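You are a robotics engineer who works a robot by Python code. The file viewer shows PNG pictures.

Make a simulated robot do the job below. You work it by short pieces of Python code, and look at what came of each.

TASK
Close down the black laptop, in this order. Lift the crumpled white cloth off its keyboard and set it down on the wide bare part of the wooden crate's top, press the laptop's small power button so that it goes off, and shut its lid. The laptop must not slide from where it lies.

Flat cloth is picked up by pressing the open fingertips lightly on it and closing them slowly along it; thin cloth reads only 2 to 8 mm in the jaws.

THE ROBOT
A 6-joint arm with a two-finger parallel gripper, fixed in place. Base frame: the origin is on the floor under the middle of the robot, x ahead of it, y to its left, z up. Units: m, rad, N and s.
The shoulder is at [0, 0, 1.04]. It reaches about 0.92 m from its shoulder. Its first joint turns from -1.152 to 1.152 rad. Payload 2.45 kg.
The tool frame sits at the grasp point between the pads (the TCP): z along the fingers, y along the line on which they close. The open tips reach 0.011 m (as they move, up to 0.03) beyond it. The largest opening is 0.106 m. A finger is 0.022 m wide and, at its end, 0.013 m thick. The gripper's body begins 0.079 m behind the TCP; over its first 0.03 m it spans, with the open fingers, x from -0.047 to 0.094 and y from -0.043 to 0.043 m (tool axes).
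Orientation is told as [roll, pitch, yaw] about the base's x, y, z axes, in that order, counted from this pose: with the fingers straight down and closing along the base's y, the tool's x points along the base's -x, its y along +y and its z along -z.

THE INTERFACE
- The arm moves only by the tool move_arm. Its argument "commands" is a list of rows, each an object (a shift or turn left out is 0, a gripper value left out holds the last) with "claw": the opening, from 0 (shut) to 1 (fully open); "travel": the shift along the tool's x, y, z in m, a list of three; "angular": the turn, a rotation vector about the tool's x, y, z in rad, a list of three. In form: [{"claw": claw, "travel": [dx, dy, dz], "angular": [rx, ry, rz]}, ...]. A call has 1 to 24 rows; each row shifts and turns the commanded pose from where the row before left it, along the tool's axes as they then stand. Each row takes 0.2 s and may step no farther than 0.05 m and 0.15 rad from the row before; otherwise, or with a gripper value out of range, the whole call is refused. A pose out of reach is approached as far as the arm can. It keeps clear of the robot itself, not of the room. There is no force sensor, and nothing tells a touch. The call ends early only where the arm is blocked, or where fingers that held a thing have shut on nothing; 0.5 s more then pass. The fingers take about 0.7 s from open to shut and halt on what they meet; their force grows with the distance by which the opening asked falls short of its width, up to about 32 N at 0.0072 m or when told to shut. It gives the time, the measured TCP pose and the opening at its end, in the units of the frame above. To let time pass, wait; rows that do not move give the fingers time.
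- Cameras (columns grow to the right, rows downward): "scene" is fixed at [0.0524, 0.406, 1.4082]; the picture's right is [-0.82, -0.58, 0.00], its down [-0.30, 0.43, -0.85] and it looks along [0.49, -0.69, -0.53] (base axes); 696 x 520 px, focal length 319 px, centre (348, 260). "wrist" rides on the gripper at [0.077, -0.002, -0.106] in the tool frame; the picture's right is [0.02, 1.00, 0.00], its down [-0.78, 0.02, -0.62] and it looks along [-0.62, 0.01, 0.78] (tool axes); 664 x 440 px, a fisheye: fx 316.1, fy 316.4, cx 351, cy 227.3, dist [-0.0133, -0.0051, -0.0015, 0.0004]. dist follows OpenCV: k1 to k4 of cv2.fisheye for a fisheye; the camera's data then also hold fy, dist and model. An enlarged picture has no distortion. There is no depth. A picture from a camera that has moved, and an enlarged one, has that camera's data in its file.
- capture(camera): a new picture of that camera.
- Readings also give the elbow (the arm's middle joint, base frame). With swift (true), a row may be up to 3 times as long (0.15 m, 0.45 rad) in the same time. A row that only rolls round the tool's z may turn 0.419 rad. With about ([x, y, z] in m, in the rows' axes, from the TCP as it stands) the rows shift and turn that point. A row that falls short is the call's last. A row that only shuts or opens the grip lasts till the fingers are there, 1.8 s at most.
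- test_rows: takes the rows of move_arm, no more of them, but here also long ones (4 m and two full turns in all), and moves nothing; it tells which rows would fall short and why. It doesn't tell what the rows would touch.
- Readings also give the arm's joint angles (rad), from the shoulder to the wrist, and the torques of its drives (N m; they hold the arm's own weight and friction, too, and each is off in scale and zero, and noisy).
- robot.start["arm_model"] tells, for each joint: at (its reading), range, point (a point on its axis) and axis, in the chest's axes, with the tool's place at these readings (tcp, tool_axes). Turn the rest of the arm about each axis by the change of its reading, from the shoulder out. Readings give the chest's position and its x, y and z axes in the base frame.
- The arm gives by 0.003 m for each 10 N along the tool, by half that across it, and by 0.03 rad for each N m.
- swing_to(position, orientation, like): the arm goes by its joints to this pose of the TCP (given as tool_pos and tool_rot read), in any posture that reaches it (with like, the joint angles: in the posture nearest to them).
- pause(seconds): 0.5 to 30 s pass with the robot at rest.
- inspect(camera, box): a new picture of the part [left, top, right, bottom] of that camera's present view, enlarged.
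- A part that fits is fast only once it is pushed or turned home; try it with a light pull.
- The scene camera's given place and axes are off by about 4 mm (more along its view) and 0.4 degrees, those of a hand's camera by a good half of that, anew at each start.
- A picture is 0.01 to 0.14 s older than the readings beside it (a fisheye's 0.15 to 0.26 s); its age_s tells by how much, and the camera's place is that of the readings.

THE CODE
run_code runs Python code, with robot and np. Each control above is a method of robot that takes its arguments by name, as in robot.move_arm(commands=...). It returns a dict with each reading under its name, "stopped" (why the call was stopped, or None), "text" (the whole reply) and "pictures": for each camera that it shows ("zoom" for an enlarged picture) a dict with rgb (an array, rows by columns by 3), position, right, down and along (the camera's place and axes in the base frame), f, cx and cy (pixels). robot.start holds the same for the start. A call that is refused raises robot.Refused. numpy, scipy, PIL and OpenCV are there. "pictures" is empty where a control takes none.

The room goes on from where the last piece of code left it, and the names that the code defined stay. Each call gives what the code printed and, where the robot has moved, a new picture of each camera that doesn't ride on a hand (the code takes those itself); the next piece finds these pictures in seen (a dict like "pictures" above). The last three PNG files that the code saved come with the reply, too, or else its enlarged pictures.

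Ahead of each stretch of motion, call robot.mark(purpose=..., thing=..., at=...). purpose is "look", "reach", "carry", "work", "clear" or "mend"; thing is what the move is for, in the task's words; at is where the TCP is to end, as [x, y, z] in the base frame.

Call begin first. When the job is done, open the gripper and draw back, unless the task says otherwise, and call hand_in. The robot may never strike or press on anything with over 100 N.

Request:
begin()

```text
The code runs in /workdir/runs/start0.
time_s: 0.0
tool_pos: [0.2317, -0.291, 1.2228]
tool_rot: [-0.002, -0.001, 0.0]
grip_width: 0.1061
joint angles: [0.899, 0.002, 0.0, 1.227, 0.0, 1.569, -0.899]
joint torques: [-0.78, -8.88, -0.8, -6.43, -0.15, 0.05, 0.11]
elbow: [-0.0006, -0.0006, 1.352]
chest position: [-0.0005, 0.001, 1.0399]
chest axes: [[1.0, 0.0002, 0.0], [-0.0002, 1.0, 0.0], [0.0, 0.0, 1.0]]
at 0 s; pictures: scene
```

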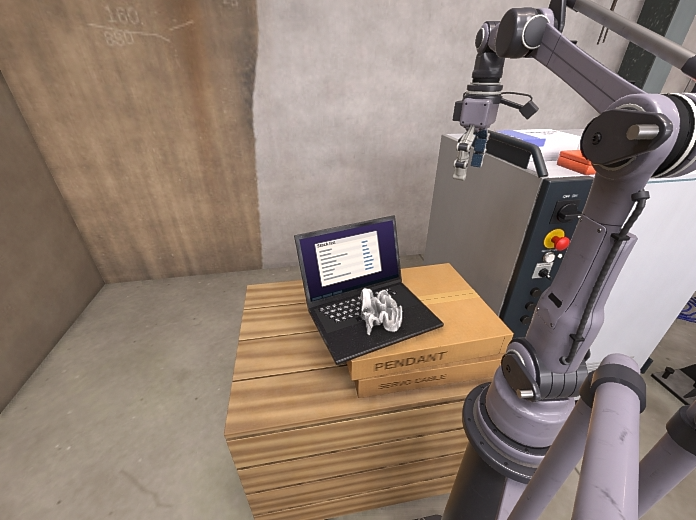

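```python
from PIL import Image
import json
s=robot.start
print(s.keys())
print(s['text'])
print(s['arm_model'])
def save(p,name,sc=1):
    im=Image.fromarray(p['rgb'])
    if sc!=1: im=im.resize((int(im.width*sc),int(im.height*sc)),Image.LANCZOS)
    im.save(name)
def meta(p): return {k:v for k,v in p.items() if k!='rgb'}
r=robot.capture(camera='wrist'); W0=r['pictures']['wrist']; print(meta(W0)); save(W0,'w0.png',1.5)
r=robot.capture(camera='scene'); S0=r['pictures']['scene']; print(meta(S0))
r=robot.inspect(camera='scene',box=[270,200,470,380]); Z0=r['pictures']['zoom']; print(meta(Z0),Z0['rgb'].shape); save(Z0,'z0.png')
r=robot.inspect(camera='scene',box=[200,200,540,460]); Z1=r['pictures']['zoom']; print(meta(Z1),Z1['rgb'].shape); save(Z1,'z1.png')
```

```text
dict_keys(['stopped', 'text', 'time_s', 'tool_pos', 'tool_rot', 'grip_width', 'joint angles', 'joint torques', 'elbow', 'chest position', 'chest axes', 'pictures', 'arm_model'])
time_s: 0.0
tool_pos: [0.2317, -0.291, 1.2228]
tool_rot: [-0.002, -0.001, 0.0]
grip_width: 0.1061
joint angles: [0.899, 0.002, 0.0, 1.227, 0.0, 1.569, -0.899]
joint torques: [-0.78, -8.88, -0.8, -6.43, -0.15, 0.05, 0.11]
elbow: [-0.0006, -0.0006, 1.352]
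chest position: [-0.0005, 0.001, 1.0399]
chest axes: [[1.0, 0.0002, 0.0], [-0.0002, 1.0, 0.0], [0.0, 0.0, 1.0]]
{'at': [0.89937, 0.00105, 0.0, 1.22662, -0.00087, 1.56905, -0.89902], 'range': [[-1.11701, 1.11701], [-0.90757, 1.46608], [0.0, 0.0], [0.48869, 2.9147], [-2.86234, 2.86234], [-2.00713, 2.00713], [-3.00197, 3.00197]], 'point': [[0.0, 0.0, -0.115], [0.0, 0.0, 0.0], [0.0001, -0.0001, 0.0936], [0.0002, -0.0002, 0.312], [0.1689, -0.2125, 0.4092], [0.2311, -0.2908, 0.4092], [0.2311, -0.2909, 0.3452]], 'axis': [[0.0, 0.0, -1.0], [0.0, 0.0, 0.0], [0.0, 0.0, 0.0], [0.0, 0.0, 0.0], [0.6221, -0.7829, 0.0], [0.7829, 0.6221, -0.0008], [0.0004, -0.0018, -1.0]], 'slides': [False, False, False, False, False, False, False], 'tcp': [0.2312, -0.2912, 0.1832], 'tool_axes': [[-1.0, 0.0003, -0.0004], [0.0003, 1.0, -0.0018], [0.0004, -0.0018, -1.0]]}
{'position': array([ 0.1532, -0.292 ,  1.329 ]), 'right': array([-0.0213,  0.9998, -0.    ]), 'down': array([0.7833, 0.0167, 0.6213]), 'along': array([ 0.6212,  0.0133, -0.7835]), 'f': 316.1, 'cx': 351.0, 'cy': 227.3, 'fy': 316.4, 'dist': array([-0.0133, -0.0051, -0.0015,  0.0004]), 'model': 'fisheye', 'age_s': 0.236}
{'position': array([0.0524, 0.406 , 1.4082]), 'right': array([-0.8156, -0.5786,  0.    ]), 'down': array([-0.3044,  0.4291, -0.8504]), 'along': array([ 0.492 , -0.6936, -0.5261]), 'f': 318.9, 'cx': 348.0, 'cy': 260.0, 'age_s': 0.038}
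{'position': array([0.0524, 0.406 , 1.4082]), 'right': array([-0.8156, -0.5786,  0.    ]), 'down': array([-0.3044,  0.4291, -0.8504]), 'along': array([ 0.492 , -0.6936, -0.5261]), 'f': 921.2, 'cx': 284.4, 'cy': 173.3, 'age_s': 0.038} (520, 696, 3)
{'position': array([0.0524, 0.406 , 1.4082]), 'right': array([-0.8156, -0.5786,  0.    ]), 'down': array([-0.3044,  0.4291, -0.8504]), 'along': array([ 0.492 , -0.6936, -0.5261]), 'f': 637.7, 'cx': 304.0, 'cy': 120.0, 'age_s': 0.038} (520, 696, 3)
at 0 s; pictures: w0.png, z0.png, z1.png
```

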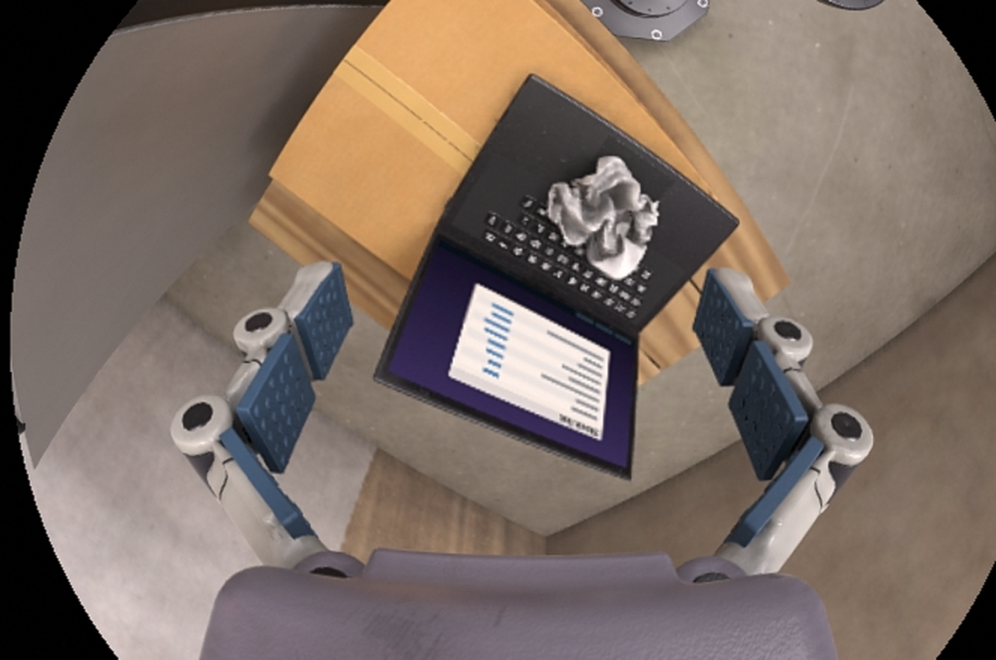

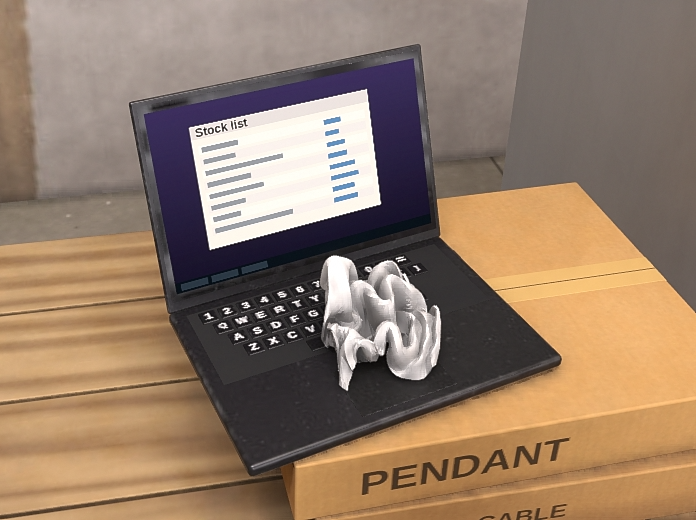

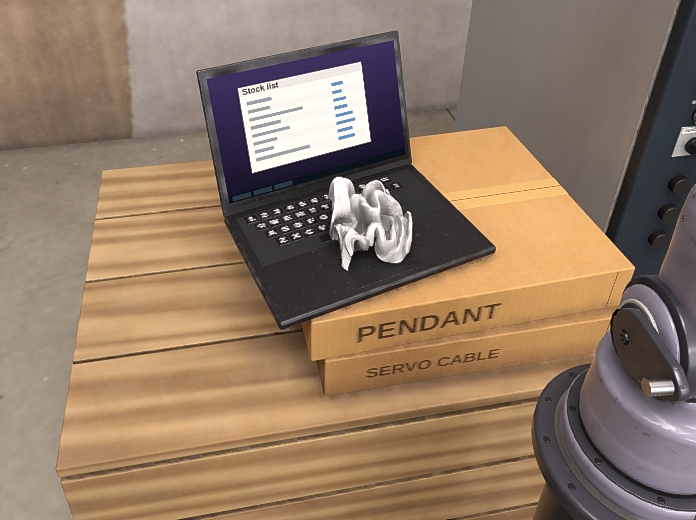

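```python
def zoom(cam,box,name):
    r=robot.inspect(camera=cam,box=box); p=r['pictures']['zoom']; save(p,name); return p
WA=zoom('wrist',[230,20,520,330],'wa.png'); print(meta(WA),WA['rgb'].shape)
WB=zoom('wrist',[285,40,500,230],'wb.png'); print(meta(WB))
SB=zoom('scene',[300,270,450,375],'sb.png'); print(meta(SB))
```

```text
{'position': array([ 0.1532, -0.292 ,  1.329 ]), 'right': array([-0.0213,  0.9998, -0.    ]), 'down': array([0.7833, 0.0167, 0.6213]), 'along': array([ 0.6212,  0.0133, -0.7835]), 'f': 522.0, 'cx': 268.1, 'cy': 466.5, 'age_s': 0.236} (664, 664, 3)
{'position': array([ 0.1532, -0.292 ,  1.329 ]), 'right': array([-0.0213,  0.9998, -0.    ]), 'down': array([0.7833, 0.0167, 0.6213]), 'along': array([ 0.6212,  0.0133, -0.7835]), 'f': 790.1, 'cx': 192.2, 'cy': 624.3, 'age_s': 0.236}
{'position': array([0.0524, 0.406 , 1.4082]), 'right': array([-0.8156, -0.5786,  0.    ]), 'down': array([-0.3044,  0.4291, -0.8504]), 'along': array([ 0.492 , -0.6936, -0.5261]), 'f': 1479.6, 'cx': 222.7, 'cy': -30.0, 'age_s': 0.038}
at 0 s; pictures: wa.png, wb.png, sb.png
```

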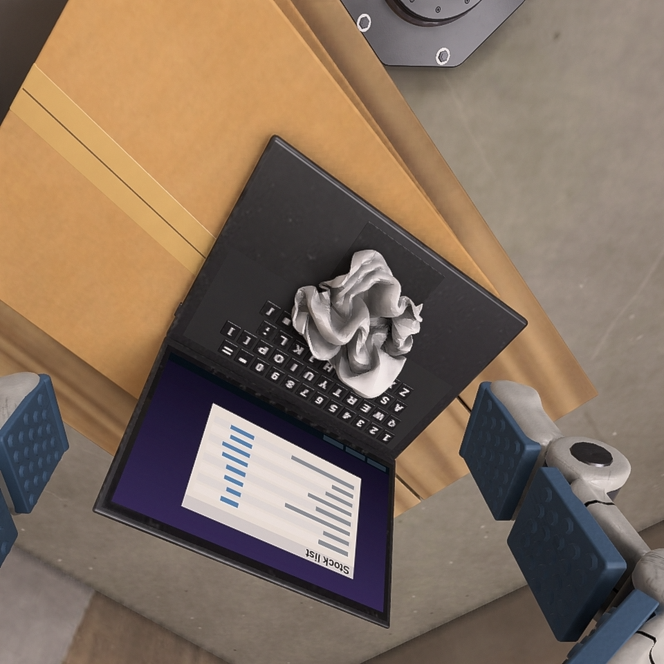

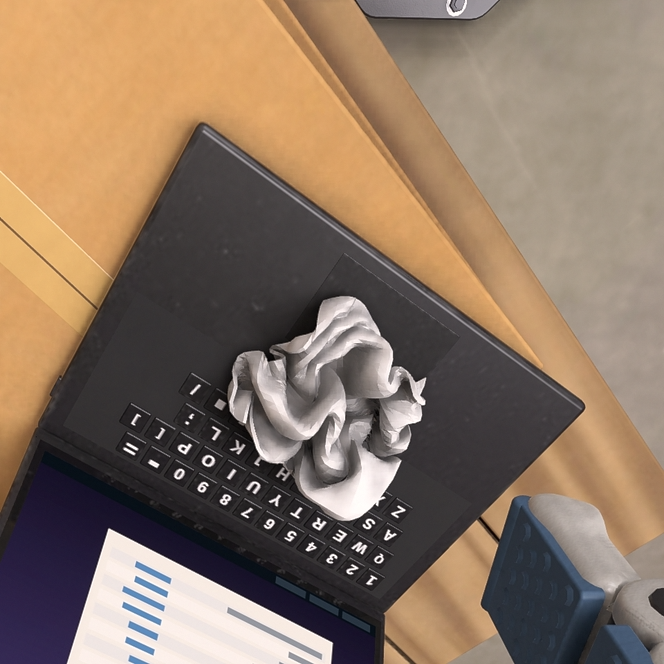

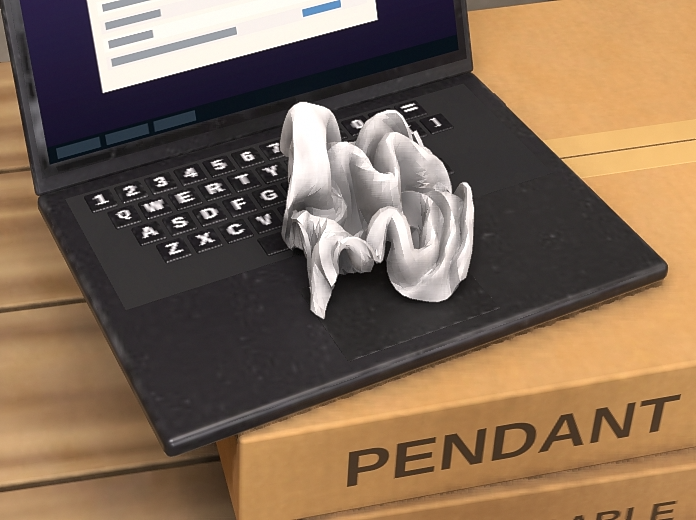

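```python
WC=zoom('wrist',[275,110,335,170],'wc.png'); print(meta(WC))
SC=zoom('scene',[385,270,435,308],'sc.png'); print(meta(SC))
SD=zoom('scene',[295,295,375,370],'sd.png'); print(meta(SD))
```

```text
{'position': array([ 0.1532, -0.292 ,  1.329 ]), 'right': array([-0.0213,  0.9998, -0.    ]), 'down': array([0.7833, 0.0167, 0.6213]), 'along': array([ 0.6212,  0.0133, -0.7835]), 'f': 2477.0, 'cx': 715.3, 'cy': 1051.7, 'age_s': 0.236}
{'position': array([0.0524, 0.406 , 1.4082]), 'right': array([-0.8156, -0.5786,  0.    ]), 'down': array([-0.3044,  0.4291, -0.8504]), 'along': array([ 0.492 , -0.6936, -0.5261]), 'f': 4363.5, 'cx': -500.4, 'cy': -136.8, 'age_s': 0.038}
{'position': array([0.0524, 0.406 , 1.4082]), 'right': array([-0.8156, -0.5786,  0.    ]), 'down': array([-0.3044,  0.4291, -0.8504]), 'along': array([ 0.492 , -0.6936, -0.5261]), 'f': 2210.8, 'cx': 438.1, 'cy': -242.7, 'age_s': 0.038}
at 0 s; pictures: wc.png, sc.png, sd.png
```

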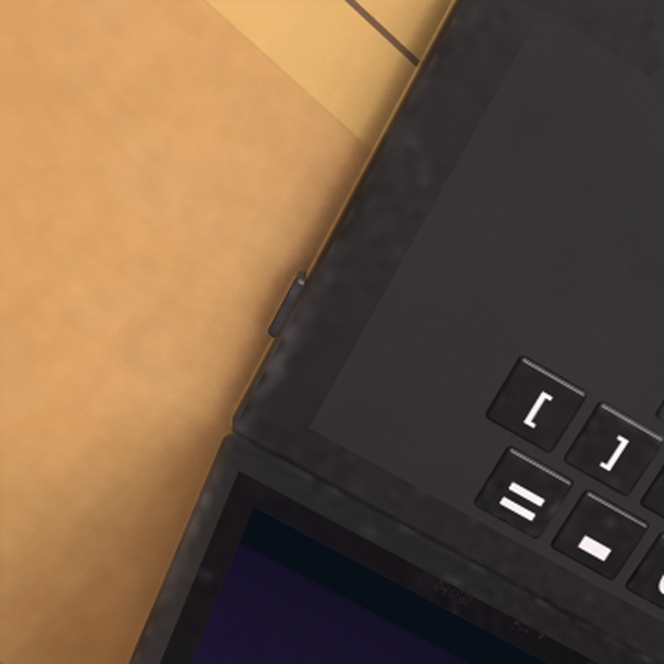

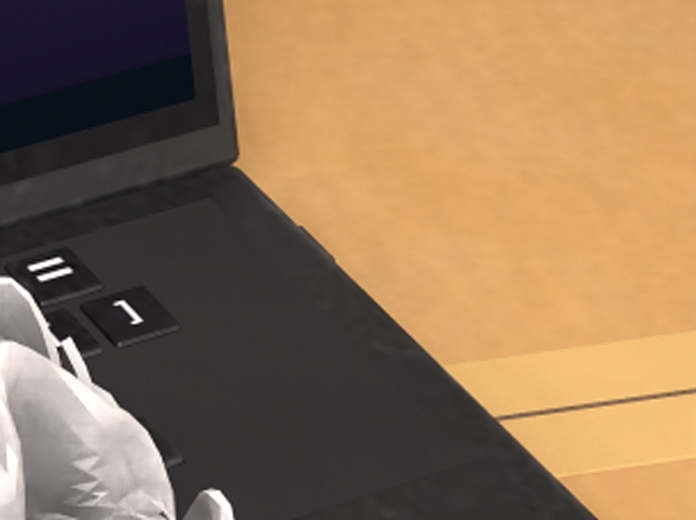

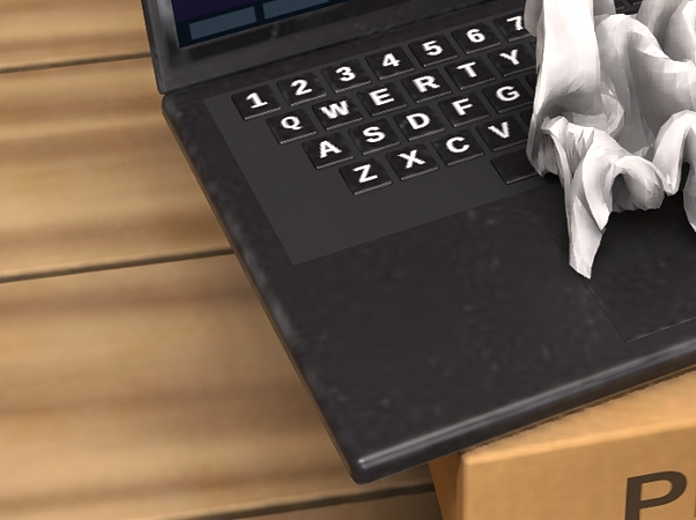

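```python
import cv2
from scipy.spatial.transform import Rotation as Rot
np.set_printoptions(precision=4,suppress=True,linewidth=150)
def ray(p,u,v):
    if p.get('model')=='fisheye':
        K=np.array([[p['f'],0,p['cx']],[0,p['fy'],p['cy']],[0,0,1]])
        x,y=cv2.fisheye.undistortPoints(np.array([[[u,v]]],float),K,np.array(p['dist']))[0,0]
    else:
        x,y=(u-p['cx'])/p['f'],(v-p['cy'])/p['f']
    d=x*np.array(p['right'])+y*np.array(p['down'])+np.array(p['along'])
    return np.array(p['position']),d/np.linalg.norm(d)
def proj(p,P):
    q=np.array(P)-np.array(p['position'])
    c=np.array([q@p['right'],q@p['down'],q@p['along']])
    if p.get('model')=='fisheye':
        r=np.hypot(c[0],c[1]); th=np.arctan2(r,c[2]); k=p['dist']
        td=th*(1+k[0]*th**2+k[1]*th**4+k[2]*th**6+k[3]*th**8)
        return np.array([p['cx']+p['f']*td*c[0]/r,p['cy']+p['fy']*td*c[1]/r])
    return np.array([p['cx']+p['f']*c[0]/c[2],p['cy']+p['f']*c[1]/c[2]])
def tri(*obs):
    A=np.zeros((3,3));b=np.zeros(3);R=[]
    for p,u,v in obs:
        o,d=ray(p,u,v);M=np.eye(3)-np.outer(d,d);A+=M;b+=M@o;R.append((o,M))
    X=np.linalg.solve(A,b)
    return X,[round(float(np.linalg.norm(M@(X-o))),4) for o,M in R]
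def onz(p,u,v,z):
    o,d=ray(p,u,v);return o+d*(z-o[2])/d[2]
pts={
'front_right':((WB,203,125),(SB,665,265)),
'front_left':((WB,583,404),(SB,168,443)),
'back_right':((WC,235,428),(SC,237,166)),
'back_left':((WB,383,611),(SB,38,197)),
'lid_right':((WA,94,510),(Z0,420,44)),
'lid_left':((WA,389,627),(Z0,130,102)),
'key]':((WC,538,410),(SC,128,312)),
'key=':((WC,521,502),(SC,49,268)),
'key1':((WB,372,581),(SD,256,101)),
'keyZ':((WB,398,510),(SD,365,174)),
'btn_front':((WC,299,274),(SC,334,258)),
'btn_back':((WC,269,334),(SC,302,226)),
'win_tl':((WA,353,579),(Z0,189,127)),
'win_tr':((WA,182,507),(Z0,367,89)),
'win_br':((WA,213,404),(Z0,381,204)),
'win_bl':((WA,361,478),(Z0,210,250)),
'box_far':((W0,271/1.5,176/1.5),(Z1,506,127)),
'tape':((WA,22,89),(Z1,561,186)),
'crate_nearleft':((WA,598,394),(Z1,57,469)),
}
P={}
for k,o in pts.items():
    X,e=tri(*o);P[k]=X;print(k,X,e)
```

```text
front_right [ 0.2142 -0.284   0.7937] [0.0037, 0.0037]
front_left [ 0.3776 -0.0077  0.7903] [0.0033, 0.0033]
back_right [ 0.4016 -0.398   0.7897] [0.0025, 0.0025]
back_left [ 0.5668 -0.118   0.7877] [0.002, 0.002]
lid_right [ 0.4676 -0.436   0.9991] [0.0013, 0.0013]
lid_left [ 0.6308 -0.1528  0.9994] [0.0005, 0.0005]
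key] [ 0.3937 -0.3273  0.7934] [0.0023, 0.0023]
key= [ 0.4169 -0.3319  0.793 ] [0.0023, 0.0023]
key1 [ 0.5297 -0.1347  0.7934] [0.0006, 0.0006]
keyZ [ 0.4636 -0.1251  0.7932] [0.002, 0.002]
btn_front [ 0.3662 -0.3803  0.7879] [0.0032, 0.0032]
btn_back [ 0.3794 -0.3885  0.7872] [0.0022, 0.0022]
win_tl [ 0.5921 -0.1919  0.9669] [0.0003, 0.0003]
win_tr [ 0.4915 -0.3661  0.9668] [0.0005, 0.0005]
win_br [ 0.4536 -0.3452  0.8448] [0.0012, 0.0012]
win_bl [ 0.5544 -0.1711  0.844 ] [0.001, 0.001]
box_far [ 0.3236 -0.6274  0.7735] [0.0017, 0.0017]
tape [ 0.1851 -0.5023  0.7764] [0.0029, 0.0029]
crate_nearleft [0.5531 0.2226 0.6331] [0.0006, 0.0006]
at 0 s; pictures: none, as the robot has not moved
```

```python
WD=zoom('wrist',[355,95,450,195],'wd.png'); print(meta(WD))
SE=zoom('scene',[345,282,420,340],'se.png'); print(meta(SE))
SG=zoom('scene',[420,70,560,190],'sg.png'); print(meta(SG))
for n,(u,v) in dict(nl=(57,469),fl=(103,171),far2=(210,162),near2=(540,395),boxbl=(325,395)).items(): print(n,onz(Z1,u,v,0.633))
for n,(u,v) in dict(a=(310,322),b=(633,268),c=(506,127)).items(): print(n,onz(Z1,u,v,0.775))
print(tri((W0,641/1.5,383/1.5),(Z1,103,171)))
print(onz(W0,249/1.5,220/1.5,0.633),onz(W0,790/1.5,283/1.5,0.633),onz(W0,641/1.5,383/1.5,0.633),onz(W0,385/1.5,330/1.5,0.633))
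```

```text
{'position': array([ 0.1532, -0.292 ,  1.329 ]), 'right': array([-0.0213,  0.9998, -0.    ]), 'down': array([0.7833, 0.0167, 0.6213]), 'along': array([ 0.6212,  0.0133, -0.7835]), 'f': 1841.6, 'cx': 1.1, 'cy': 852.3, 'age_s': 0.236}
{'position': array([0.0524, 0.406 , 1.4082]), 'right': array([-0.8156, -0.5786,  0.    ]), 'down': array([-0.3044,  0.4291, -0.8504]), 'along': array([ 0.492 , -0.6936, -0.5261]), 'f': 2858.9, 'cx': 38.7, 'cy': -197.2, 'age_s': 0.038}
{'position': array([0.0524, 0.406 , 1.4082]), 'right': array([-0.8156, -0.5786,  0.    ]), 'down': array([-0.3044,  0.4291, -0.8504]), 'along': array([ 0.492 , -0.6936, -0.5261]), 'f': 1381.8, 'cx': -267.3, 'cy': 823.3, 'age_s': 0.038}
nl [0.5538 0.2225 0.633 ]
fl [ 0.998  -0.2163  0.633 ]
far2 [ 0.841  -0.3665  0.633 ]
near2 [ 0.1035 -0.2215  0.633 ]
boxbl [ 0.3423 -0.0521  0.633 ]
a [ 0.3612 -0.0422  0.775 ]
b [ 0.0529 -0.3752  0.775 ]
c [ 0.3248 -0.6254  0.775 ]
(array([ 0.7361, -0.0747,  0.784 ]), [0.0501, 0.0501])
[ 0.4417 -0.7787  0.633 ] [0.5532 0.2199 0.633 ] [ 0.8107 -0.0413  0.633 ] [ 0.6843 -0.5493  0.633 ]
at 0 s; pictures: wd.png, se.png, sg.png
```

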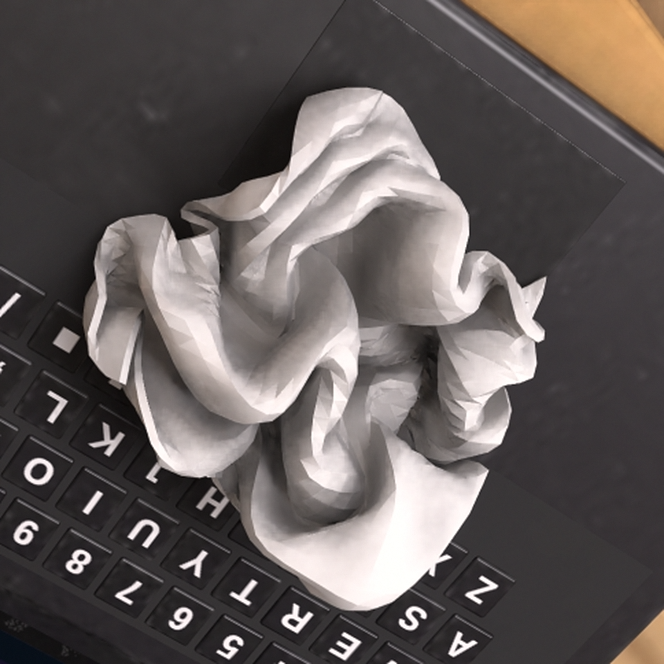

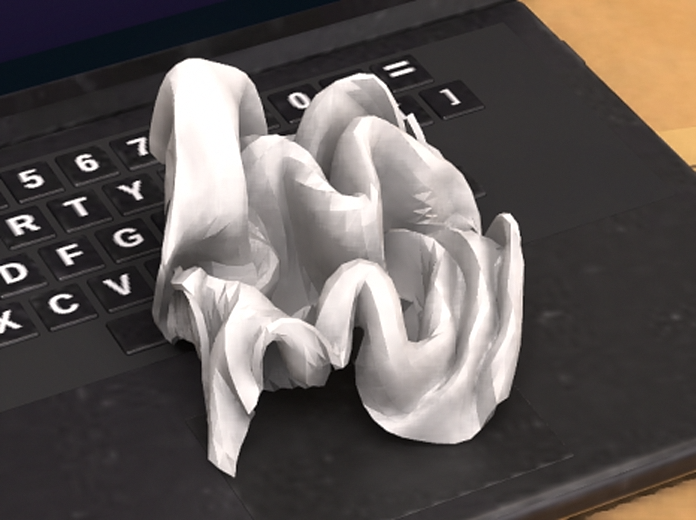

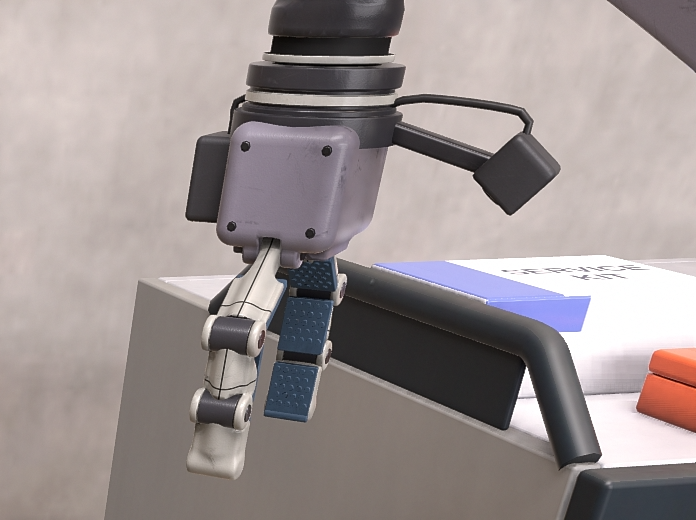

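```python
for n,o in dict(tip=((WD,545,280),(SE,232,476)),peak=((WD,365,580),(SE,200,62)),ridge=((WD,262,410),(SE,368,118)),ridge2=((WD,325,440),(SE,275,137)),ridge3=((WD,440,200),(SE,360,263)),r4=((WD,190,468),(SE,350,75)),t2=((WD,185,208),(SE,505,214)),front=((WD,360,90),(SE,470,438)),l=((WD,470,420),(SE,185,272))).items():
    print(n,*tri(*o))
outline=[(360,90),(440,175),(545,280),(535,375),(487,468),(365,608),(245,530),(165,465),(85,310),(110,220),(185,208),(295,110)]
for z in (0.80,0.82):
    O=np.array([onz(WD,u,v,z) for u,v in outline]);print(z,O.mean(0));print(O[:,:2].T)
```

```text
tip [ 0.358 -0.126  0.796] [0.0019, 0.0019]
peak [ 0.4099 -0.1862  0.8871] [0.0032, 0.0032]
ridge [ 0.3689 -0.2168  0.866 ] [0.002, 0.002]
ridge2 [ 0.3851 -0.1966  0.8605] [0.0067, 0.0067]
ridge3 [ 0.3311 -0.1713  0.8499] [0.0155, 0.0155]
r4 [ 0.3863 -0.2347  0.8644] [0.0012, 0.0012]
t2 [ 0.3284 -0.2382  0.8322] [0.0037, 0.0037]
front [ 0.3091 -0.1869  0.7891] [0.0039, 0.0039]
l [ 0.3882 -0.1512  0.8379] [0.0062, 0.0062]
0.8 [ 0.3709 -0.1923  0.8   ]
[[ 0.302   0.3247  0.3544  0.384   0.4151  0.4666  0.4386  0.4162  0.3664  0.3395  0.3356  0.3078]
 [-0.1897 -0.1637 -0.1277 -0.1246 -0.1335 -0.1645 -0.2073 -0.2348 -0.2625 -0.2566 -0.2353 -0.207 ]]
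0.82 [ 0.3627 -0.196   0.82  ]
[[ 0.2964  0.3182  0.3468  0.3752  0.4052  0.4548  0.4278  0.4063  0.3584  0.3324  0.3287  0.3019]
 [-0.1936 -0.1686 -0.1339 -0.131  -0.1395 -0.1694 -0.2105 -0.237  -0.2636 -0.2579 -0.2374 -0.2102]]
at 0 s; pictures: none, as the robot has not moved
```

```python
from scipy.spatial.transform import Slerp
from scipy.interpolate import CubicSpline, PchipInterpolator
R0=np.diag([-1.,1,-1])
def RPY(r,p,y): return Rot.from_euler('xyz',[r,p,y]).as_matrix()@R0
def Rd(r,p,y): return RPY(*np.radians([r,p,y]))
cmd={'p':np.array([0.2312,-0.2911,1.2230]),'R':RPY(-0.002,-0.0005,0.0),'c':1.0}
def mkrows(poses,start=None):
    p,R=(cmd['p'],cmd['R']) if start is None else start
    rows=[]
    for q in poses:
        row={'travel':(R.T@(q[0]-p)).tolist(),'angular':Rot.from_matrix(R.T@q[1]).as_rotvec().tolist()}
        if len(q)>2 and q[2] is not None: row['claw']=float(q[2])
        rows.append(row);p,R=q[0],q[1]
    return rows
def test(poses,start=None):
    r=robot.test_rows(commands=mkrows([(np.array(q[0],float),q[1]) for q in poses],start));print(r['text']);return r
def run(poses):
    r=robot.move_arm(commands=mkrows(poses))
    cmd['p'],cmd['R']=np.array(poses[-1][0]),poses[-1][1]
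    print(r['text']);print('stopped',r['stopped'],'cmd',cmd['p'],'err',np.array(r['tool_pos'])-cmd['p'],'rot err',Rot.from_matrix(RPY(*r['tool_rot'])@cmd['R'].T).as_rotvec())
    return r
def bez(ctrl,t):
    c=[np.array(x,float) for x in ctrl]
    while len(c)>1: c=[(1-t)*a+t*b for a,b in zip(c[:-1],c[1:])]
    return c[0]
def ease(n,k=2):
    w=np.array([min(1,(i+1)/(k+1),(n-i)/(k+1)) for i in range(n)]);return np.cumsum(w)/w.sum()
def path(ctrl,R1=None,step=0.04,ang=0.12,claw=None,k=2):
    ctrl=[cmd['p']]+list(ctrl);R1=cmd['R'] if R1 is None else R1
    T=np.linspace(0,1,300);C=np.array([bez(ctrl,t) for t in T]);L=np.r_[0,np.cumsum(np.linalg.norm(np.diff(C,axis=0),axis=1))]
    rv=Rot.from_matrix(cmd['R'].T@R1).as_rotvec()
    n=1
    while True:
        s=ease(n,k);m=np.diff(np.r_[0,s]).max()
        if m*L[-1]<=step and m*np.linalg.norm(rv)<=ang:break
        n+=1
    return [(bez(ctrl,np.interp(x*L[-1],L,T)),cmd['R']@Rot.from_rotvec(rv*x).as_matrix(),None if claw is None else claw(x)) for x in s]
test([([0.365,-0.195,0.96],Rd(0,0,-35)),([0.365,-0.195,0.84],Rd(0,0,-35)),([0.365,-0.195,1.02],Rd(0,0,-35)),([0.60,0.005,0.98],Rd(0,0,-35)),([0.60,0.005,0.68],Rd(0,0,-35)),([0.55,0.0,0.9],Rd(0,0,-35)),([0.36,-0.41,0.9],Rd(0,0,-30)),([0.36,-0.41,0.805],Rd(10,0,-30)),([0.36,-0.41,0.805],Rd(0,-5,59)),([0.36,-0.41,1.06],Rd(0,0,-30)),([0.575,-0.31,1.05],Rd(0,0,-30)),([0.575,-0.31,1.0],Rd(0,0,-30)),([0.32,-0.16,0.83],Rd(0,0,-30))])
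```

```text
would fall short: row 11 (row 11: the arm is stretched; short by 0.004 m and 0.0 rad; another posture of the arm reaches the last pose)
at 0 s; pictures: scene
```

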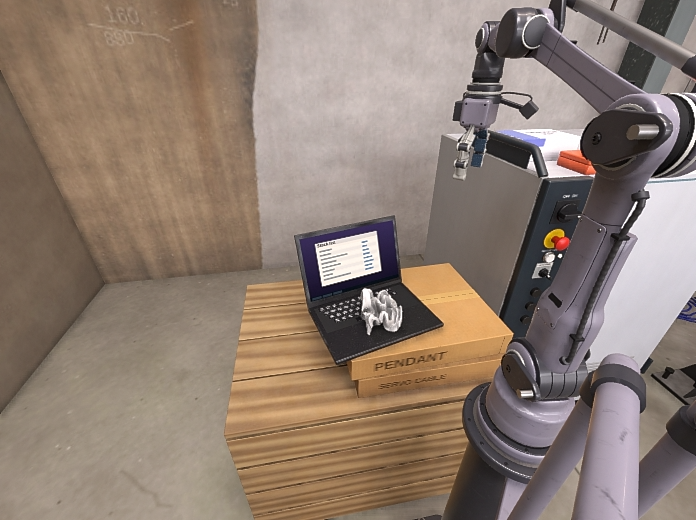

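```python
robot.mark(purpose='reach',thing='crumpled white cloth',at=[0.365,-0.195,0.84])
r=run(path([[0.365,-0.195,1.10],[0.365,-0.195,0.95]],Rd(0,0,-38)))
W1=robot.capture(camera='wrist')['pictures']['wrist'];save(W1,'w1.png',1.5);print(meta(W1))
W1Z=zoom('wrist',[200,130,500,400],'w1z.png');print(meta(W1Z))
S1Z=zoom('scene',[300,180,460,360],'s1z.png')
```

```text
time_s: 2.6
tool_pos: [0.3648, -0.194, 0.9516]
tool_rot: [-0.003, -0.002, -0.663]
grip_width: 0.1061
joint angles: [0.489, 0.253, 0.0, 2.182, -0.003, 1.571, 0.175]
joint torques: [-0.57, -11.82, -0.76, -5.71, -0.08, -0.02, 0.16]
elbow: [0.0691, -0.0346, 1.3443]
joints allow a turn about the tool's z of: [2.793, -3.142]
chest position: [-0.0005, 0.001, 1.0399]
chest axes: [[1.0, 0.0, 0.0], [0.0, 1.0, 0.0], [0.0, 0.0, 1.0]]
stopped None cmd [ 0.365 -0.195  0.95 ] err [-0.0002  0.001   0.0016] rot err [-0.0036  0.0003  0.0002]
{'position': array([ 0.3033, -0.148 ,  1.0557]), 'right': array([ 0.5986,  0.801 , -0.0035]), 'down': array([ 0.628 , -0.4666,  0.6229]), 'along': array([ 0.4973, -0.3751, -0.7823]), 'f': 316.1, 'cx': 351.0, 'cy': 227.3, 'fy': 316.4, 'dist': array([-0.0133, -0.0051, -0.0015,  0.0004]), 'model': 'fisheye', 'age_s': 0.232}
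{'position': array([ 0.3033, -0.148 ,  1.0557]), 'right': array([ 0.5986,  0.801 , -0.0035]), 'down': array([ 0.628 , -0.4666,  0.6229]), 'along': array([ 0.4973, -0.3751, -0.7823]), 'f': 566.0, 'cx': 334.6, 'cy': 239.0, 'age_s': 0.232}
at 3 s; pictures: scene, w1.png, w1z.png, s1z.png
```

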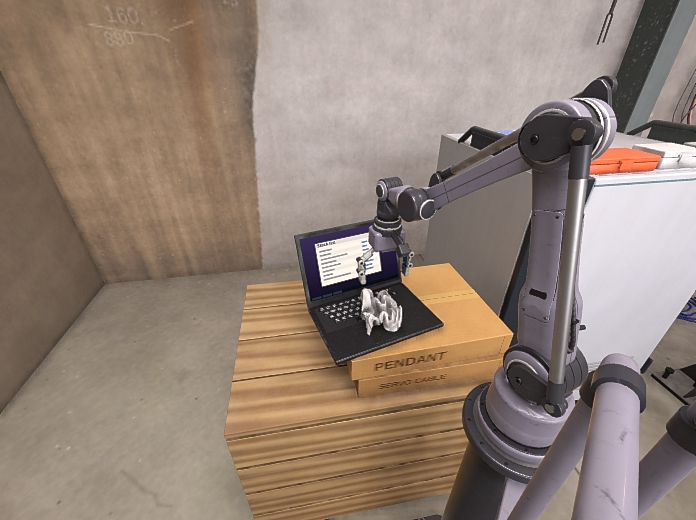

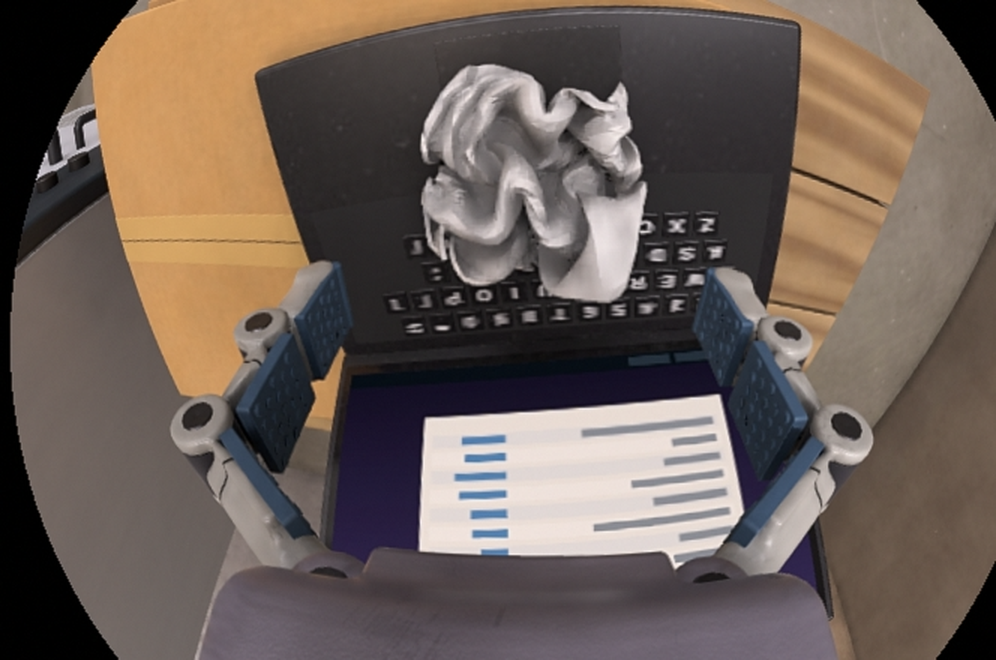

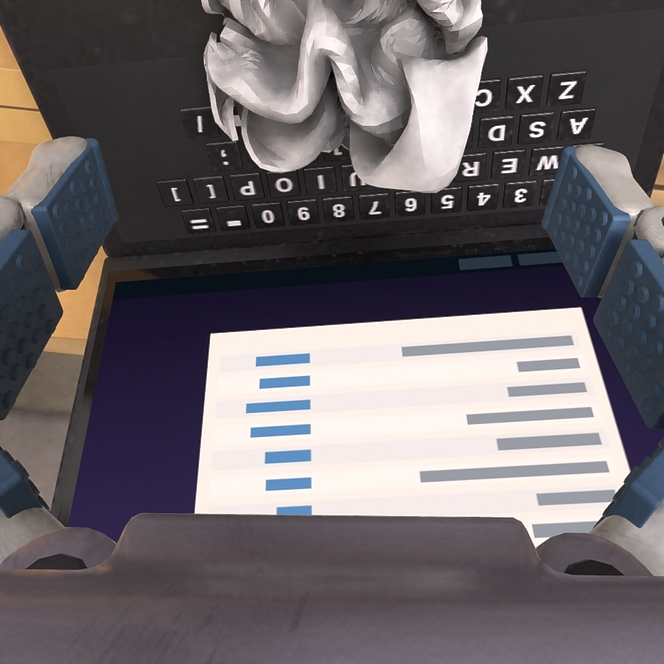

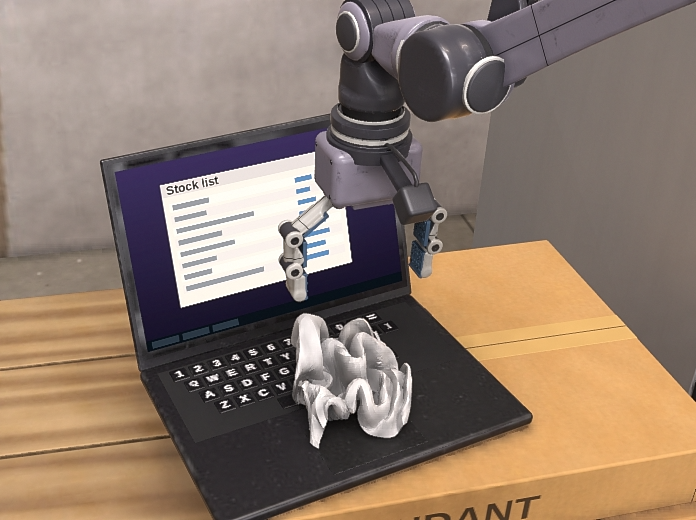

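```python
W1A=zoom('wrist',[255,20,455,230],'w1a.png');print(meta(W1A))
W1B=zoom('wrist',[420,0,640,230],'w1b.png');print(meta(W1B))
W1C=zoom('wrist',[70,30,300,250],'w1c.png');print(meta(W1C))
```

```text
{'position': array([ 0.3033, -0.148 ,  1.0557]), 'right': array([ 0.5986,  0.801 , -0.0035]), 'down': array([ 0.628 , -0.4666,  0.6229]), 'along': array([ 0.4973, -0.3751, -0.7823]), 'f': 805.1, 'cx': 318.0, 'cy': 656.7, 'age_s': 0.232}
{'position': array([ 0.3033, -0.148 ,  1.0557]), 'right': array([ 0.5986,  0.801 , -0.0035]), 'down': array([ 0.628 , -0.4666,  0.6229]), 'along': array([ 0.4973, -0.3751, -0.7823]), 'f': 307.9, 'cx': 3.7, 'cy': 660.0, 'age_s': 0.232}
{'position': array([ 0.3033, -0.148 ,  1.0557]), 'right': array([ 0.5986,  0.801 , -0.0035]), 'down': array([ 0.628 , -0.4666,  0.6229]), 'along': array([ 0.4973, -0.3751, -0.7823]), 'f': 440.4, 'cx': 735.6, 'cy': 567.4, 'age_s': 0.232}
at 3 s; pictures: w1a.png, w1b.png, w1c.png
```

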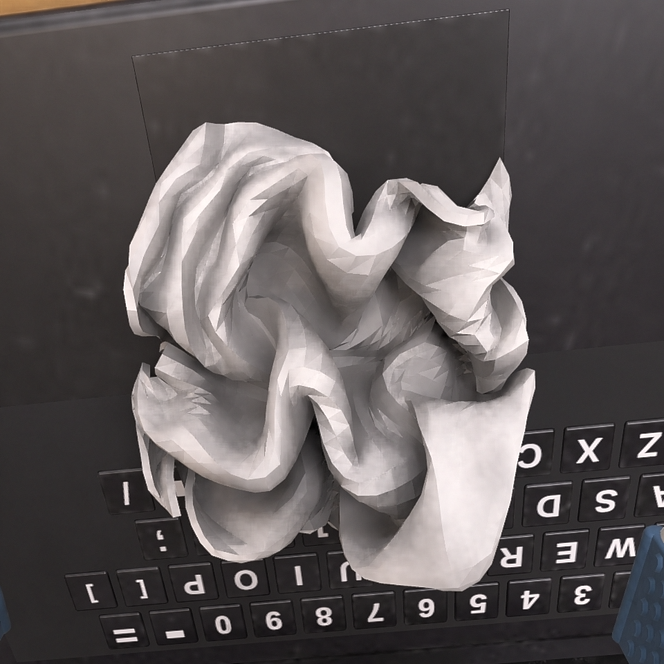

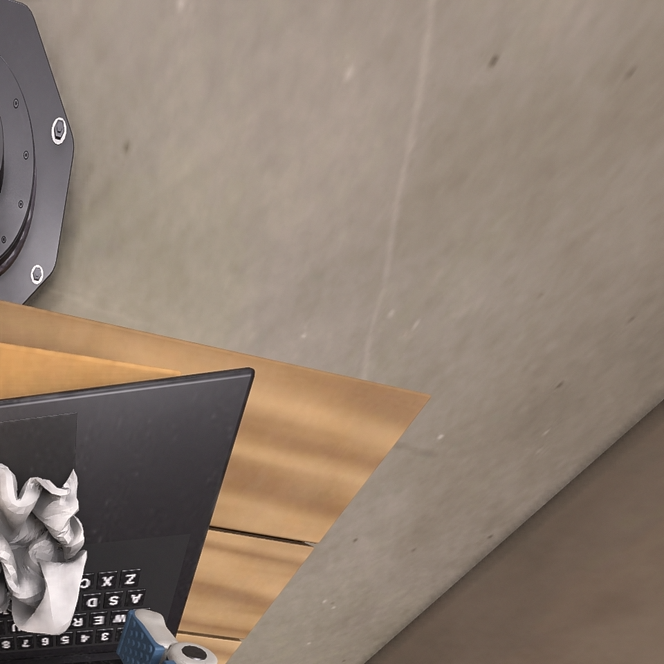

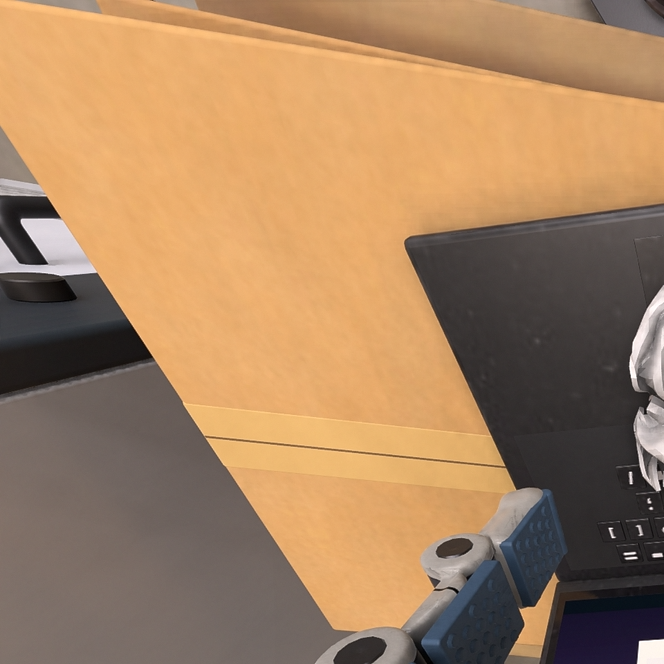

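```python
Rt=Rd(0,0,-38);c0=np.array([0.365,-0.195,0])
for n,o in dict(tip=((WD,545,279),(W1A,501,158)),corner=((WD,487,468),(W1A,534,371)),c2=((WD,380,424),(W1A,414,402)),ridge=((WD,262,418),(W1A,255,488)),t2=((WD,183,210),(W1A,132,333)),t3=((WD,217,232),(W1A,163,343)),t4=((WD,123,385),(W1A,178,515)),r5=((WD,345,352),(W1A,305,370)),v=((WD,462,290),(W1A,355,238)),l=((WD,470,420),(W1A,487,358)),
   k_eq=((WC,521,502),(W1A,125,635)),kZ=((WD,481,591),(W1A,648,444)),kO=((WD,39,471),(W1A,246,581)),k6=((WD,176,615),(W1A,426,609)),pad=((WD,625,183),(W1A,509,10)),crate=((WA,598,394),(W1B,432,397)),tape=((WA,22,89),(W1C,205,436)),tape2=((WC,417,63),(W1C,505,467))).items():
    X,e=tri(*o);print(n,X,e,(Rt.T@(X-c0))[:2])
im=W1A['rgb'].copy()
for z,col in ((0.87,(255,0,0)),(0.85,(0,255,0)),(0.825,(0,0,255))):
    for sg in (-1,1):
        q=[proj(W1A,np.array([0.365,-0.195,z])+Rt@np.array([x,sg*y,0])) for x,y in ((-.011,.053),(.011,.053),(.011,.066),(-.011,.066))]
        cv2.polylines(im,[np.int32(q)],True,col,1)
Image.fromarray(im).save('ov.png')
```

```text
tip [ 0.3576 -0.1259  0.7927] [0.0008, 0.0008] [0.0484 0.0499]
corner [ 0.3942 -0.1467  0.844 ] [0.0008, 0.0008] [0.0067 0.056 ]
c2 [ 0.3858 -0.1775  0.8346] [0.001, 0.001] [-0.0056  0.0266]
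ridge [ 0.368  -0.2174  0.8691] [0.0004, 0.0004] [-0.0162 -0.0158]
t2 [ 0.3299 -0.2365  0.8132] [0.0018, 0.0018] [ 0.0021 -0.0543]
t3 [ 0.335  -0.228   0.8202] [0.0001, 0.0001] [ 0.0034 -0.0445]
t4 [ 0.372  -0.2529  0.8396] [0.0001, 0.0001] [-0.0411 -0.0413]
r5 [ 0.3574 -0.1936  0.849 ] [0.0003, 0.0003] [ 0.0069 -0.0036]
v [ 0.3393 -0.1653  0.8503] [0.0009, 0.0009] [0.0385 0.0076]
l [ 0.382  -0.1544  0.8432] [0.0029, 0.0029] [0.0116 0.0425]
k_eq [ 0.4154 -0.3322  0.7907] [0.0002, 0.0002] [-0.1241 -0.0771]
kZ [ 0.459  -0.1273  0.8001] [0.0002, 0.0002] [-0.0325  0.1112]
kO [ 0.4234 -0.2741  0.7923] [0.0004, 0.0004] [-0.0948 -0.0264]
k6 [ 0.4773 -0.2257  0.7903] [0.0008, 0.0008] [-0.1074  0.045 ]
pad [ 0.3306 -0.1074  0.7877] [0.0013, 0.0013] [0.081  0.0479]
crate [0.5855 0.261  0.5811] [0.0029, 0.0029] [0.107 0.495]
tape [ 0.1819 -0.5048  0.7698] [0.0008, 0.0008] [-0.0465 -0.3569]
tape2 [ 0.3164 -0.3516  0.7837] [0.0013, 0.0013] [-0.0582 -0.1533]
at 3 s; pictures: ov.png
```

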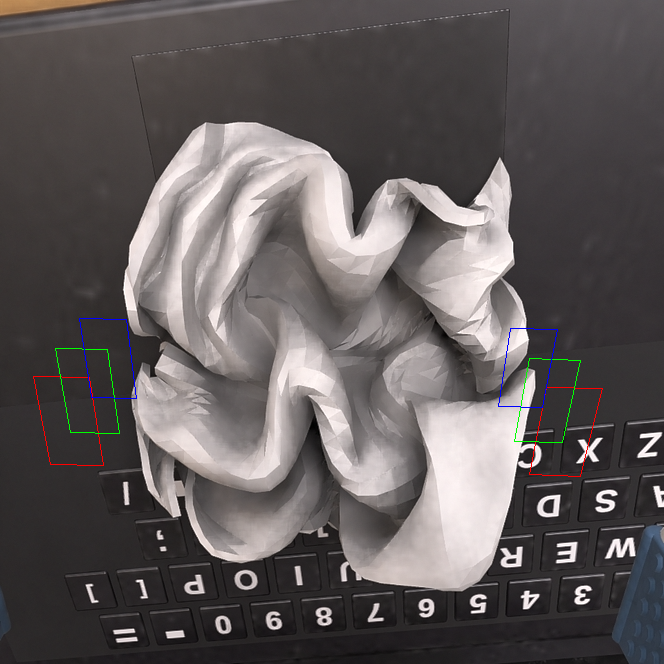

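```python
g=np.array([0.3665,-0.1935,0.836])
robot.mark(purpose='reach',thing='crumpled white cloth',at=g.tolist())
ps=path([g],step=0.025)
ps+=[(g,cmd['R'],c) for c in (0.75,0.5,0.25,0.0)]
r=run(ps)
W2=robot.capture(camera='wrist')['pictures']['wrist'];save(W2,'w2.png',1.5)
S2Z=zoom('scene',[300,220,460,370],'s2z.png')
```

```text
time_s: 5.1
tool_pos: [0.3694, -0.1895, 0.8435]
tool_rot: [0.016, 0.012, -0.668]
grip_width: 0.1054
joint angles: [0.485, 0.529, 0.0, 2.557, 0.017, 1.58, 0.185]
joint torques: [1.82, -7.85, -0.76, -1.0, -3.64, -0.29, 0.03]
elbow: [0.1411, -0.0735, 1.3085]
joints allow a turn about the tool's z of: [2.793, -3.142]
chest position: [-0.0006, 0.0013, 1.0399]
chest axes: [[1.0, 0.0, 0.0002], [0.0, 1.0, -0.0003], [-0.0002, 0.0003, 1.0]]
stopped None cmd [ 0.3665 -0.1935  0.836 ] err [0.0029 0.004  0.0075] rot err [ 0.02   -0.0004 -0.0049]
at 5 s; pictures: scene, w2.png, s2z.png
```

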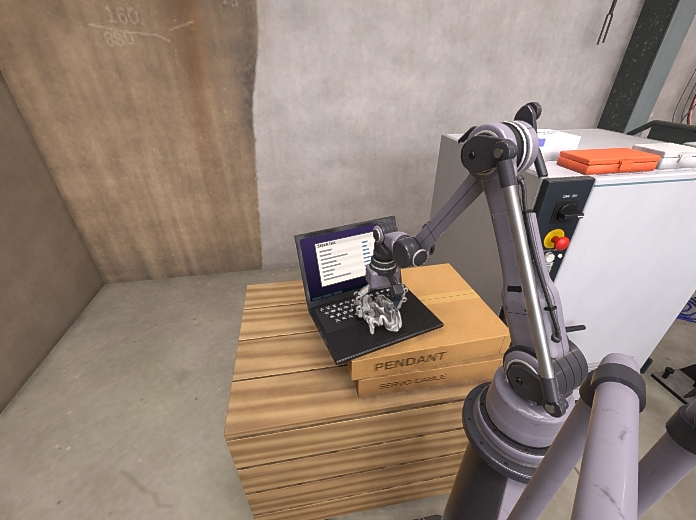

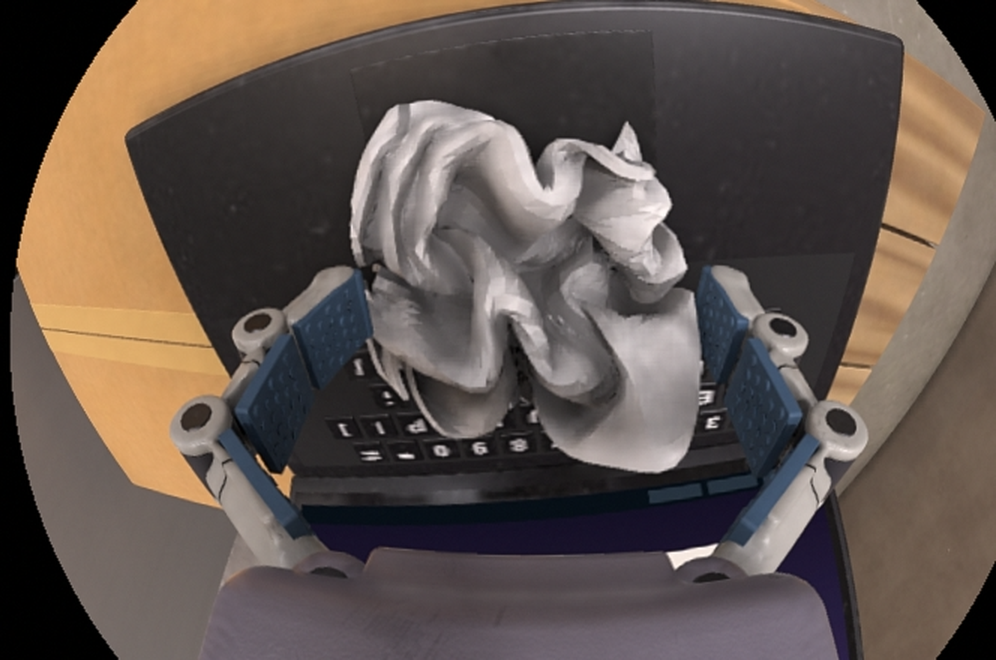

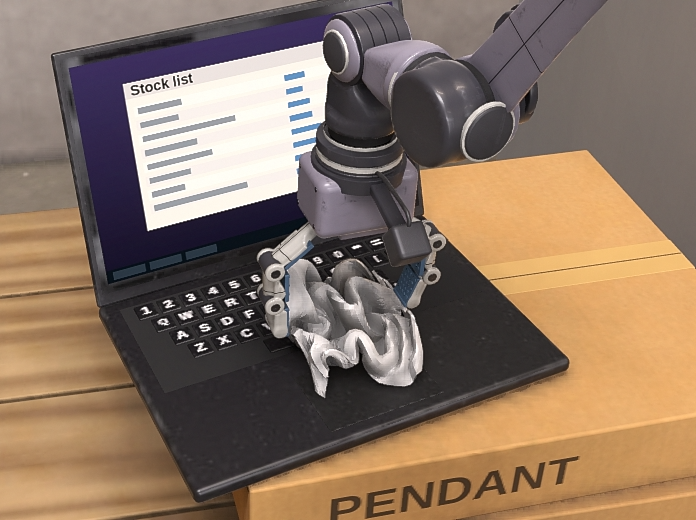

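```python
Z2=zoom('scene',[270,200,470,380],'z2.png')
SE2=zoom('scene',[345,282,420,340],'se2.png')
a=Z0['rgb'].astype(float).mean(2);b=Z2['rgb'].astype(float).mean(2)
Image.fromarray(np.uint8(np.dstack([a,b,b]))).resize((1392,1040)).save('diff.png')
W2Z=zoom('wrist',[150,50,560,350],'w2z.png');print(meta(W2Z))
```

```text
{'position': array([ 0.3072, -0.1449,  0.95  ]), 'right': array([0.6028, 0.7977, 0.0162]), 'down': array([ 0.6247, -0.4846,  0.6123]), 'along': array([ 0.4963, -0.3589, -0.7904]), 'f': 371.0, 'cx': 322.2, 'cy': 384.8, 'age_s': 0.237}
at 5 s; pictures: se2.png, diff.png, w2z.png
```

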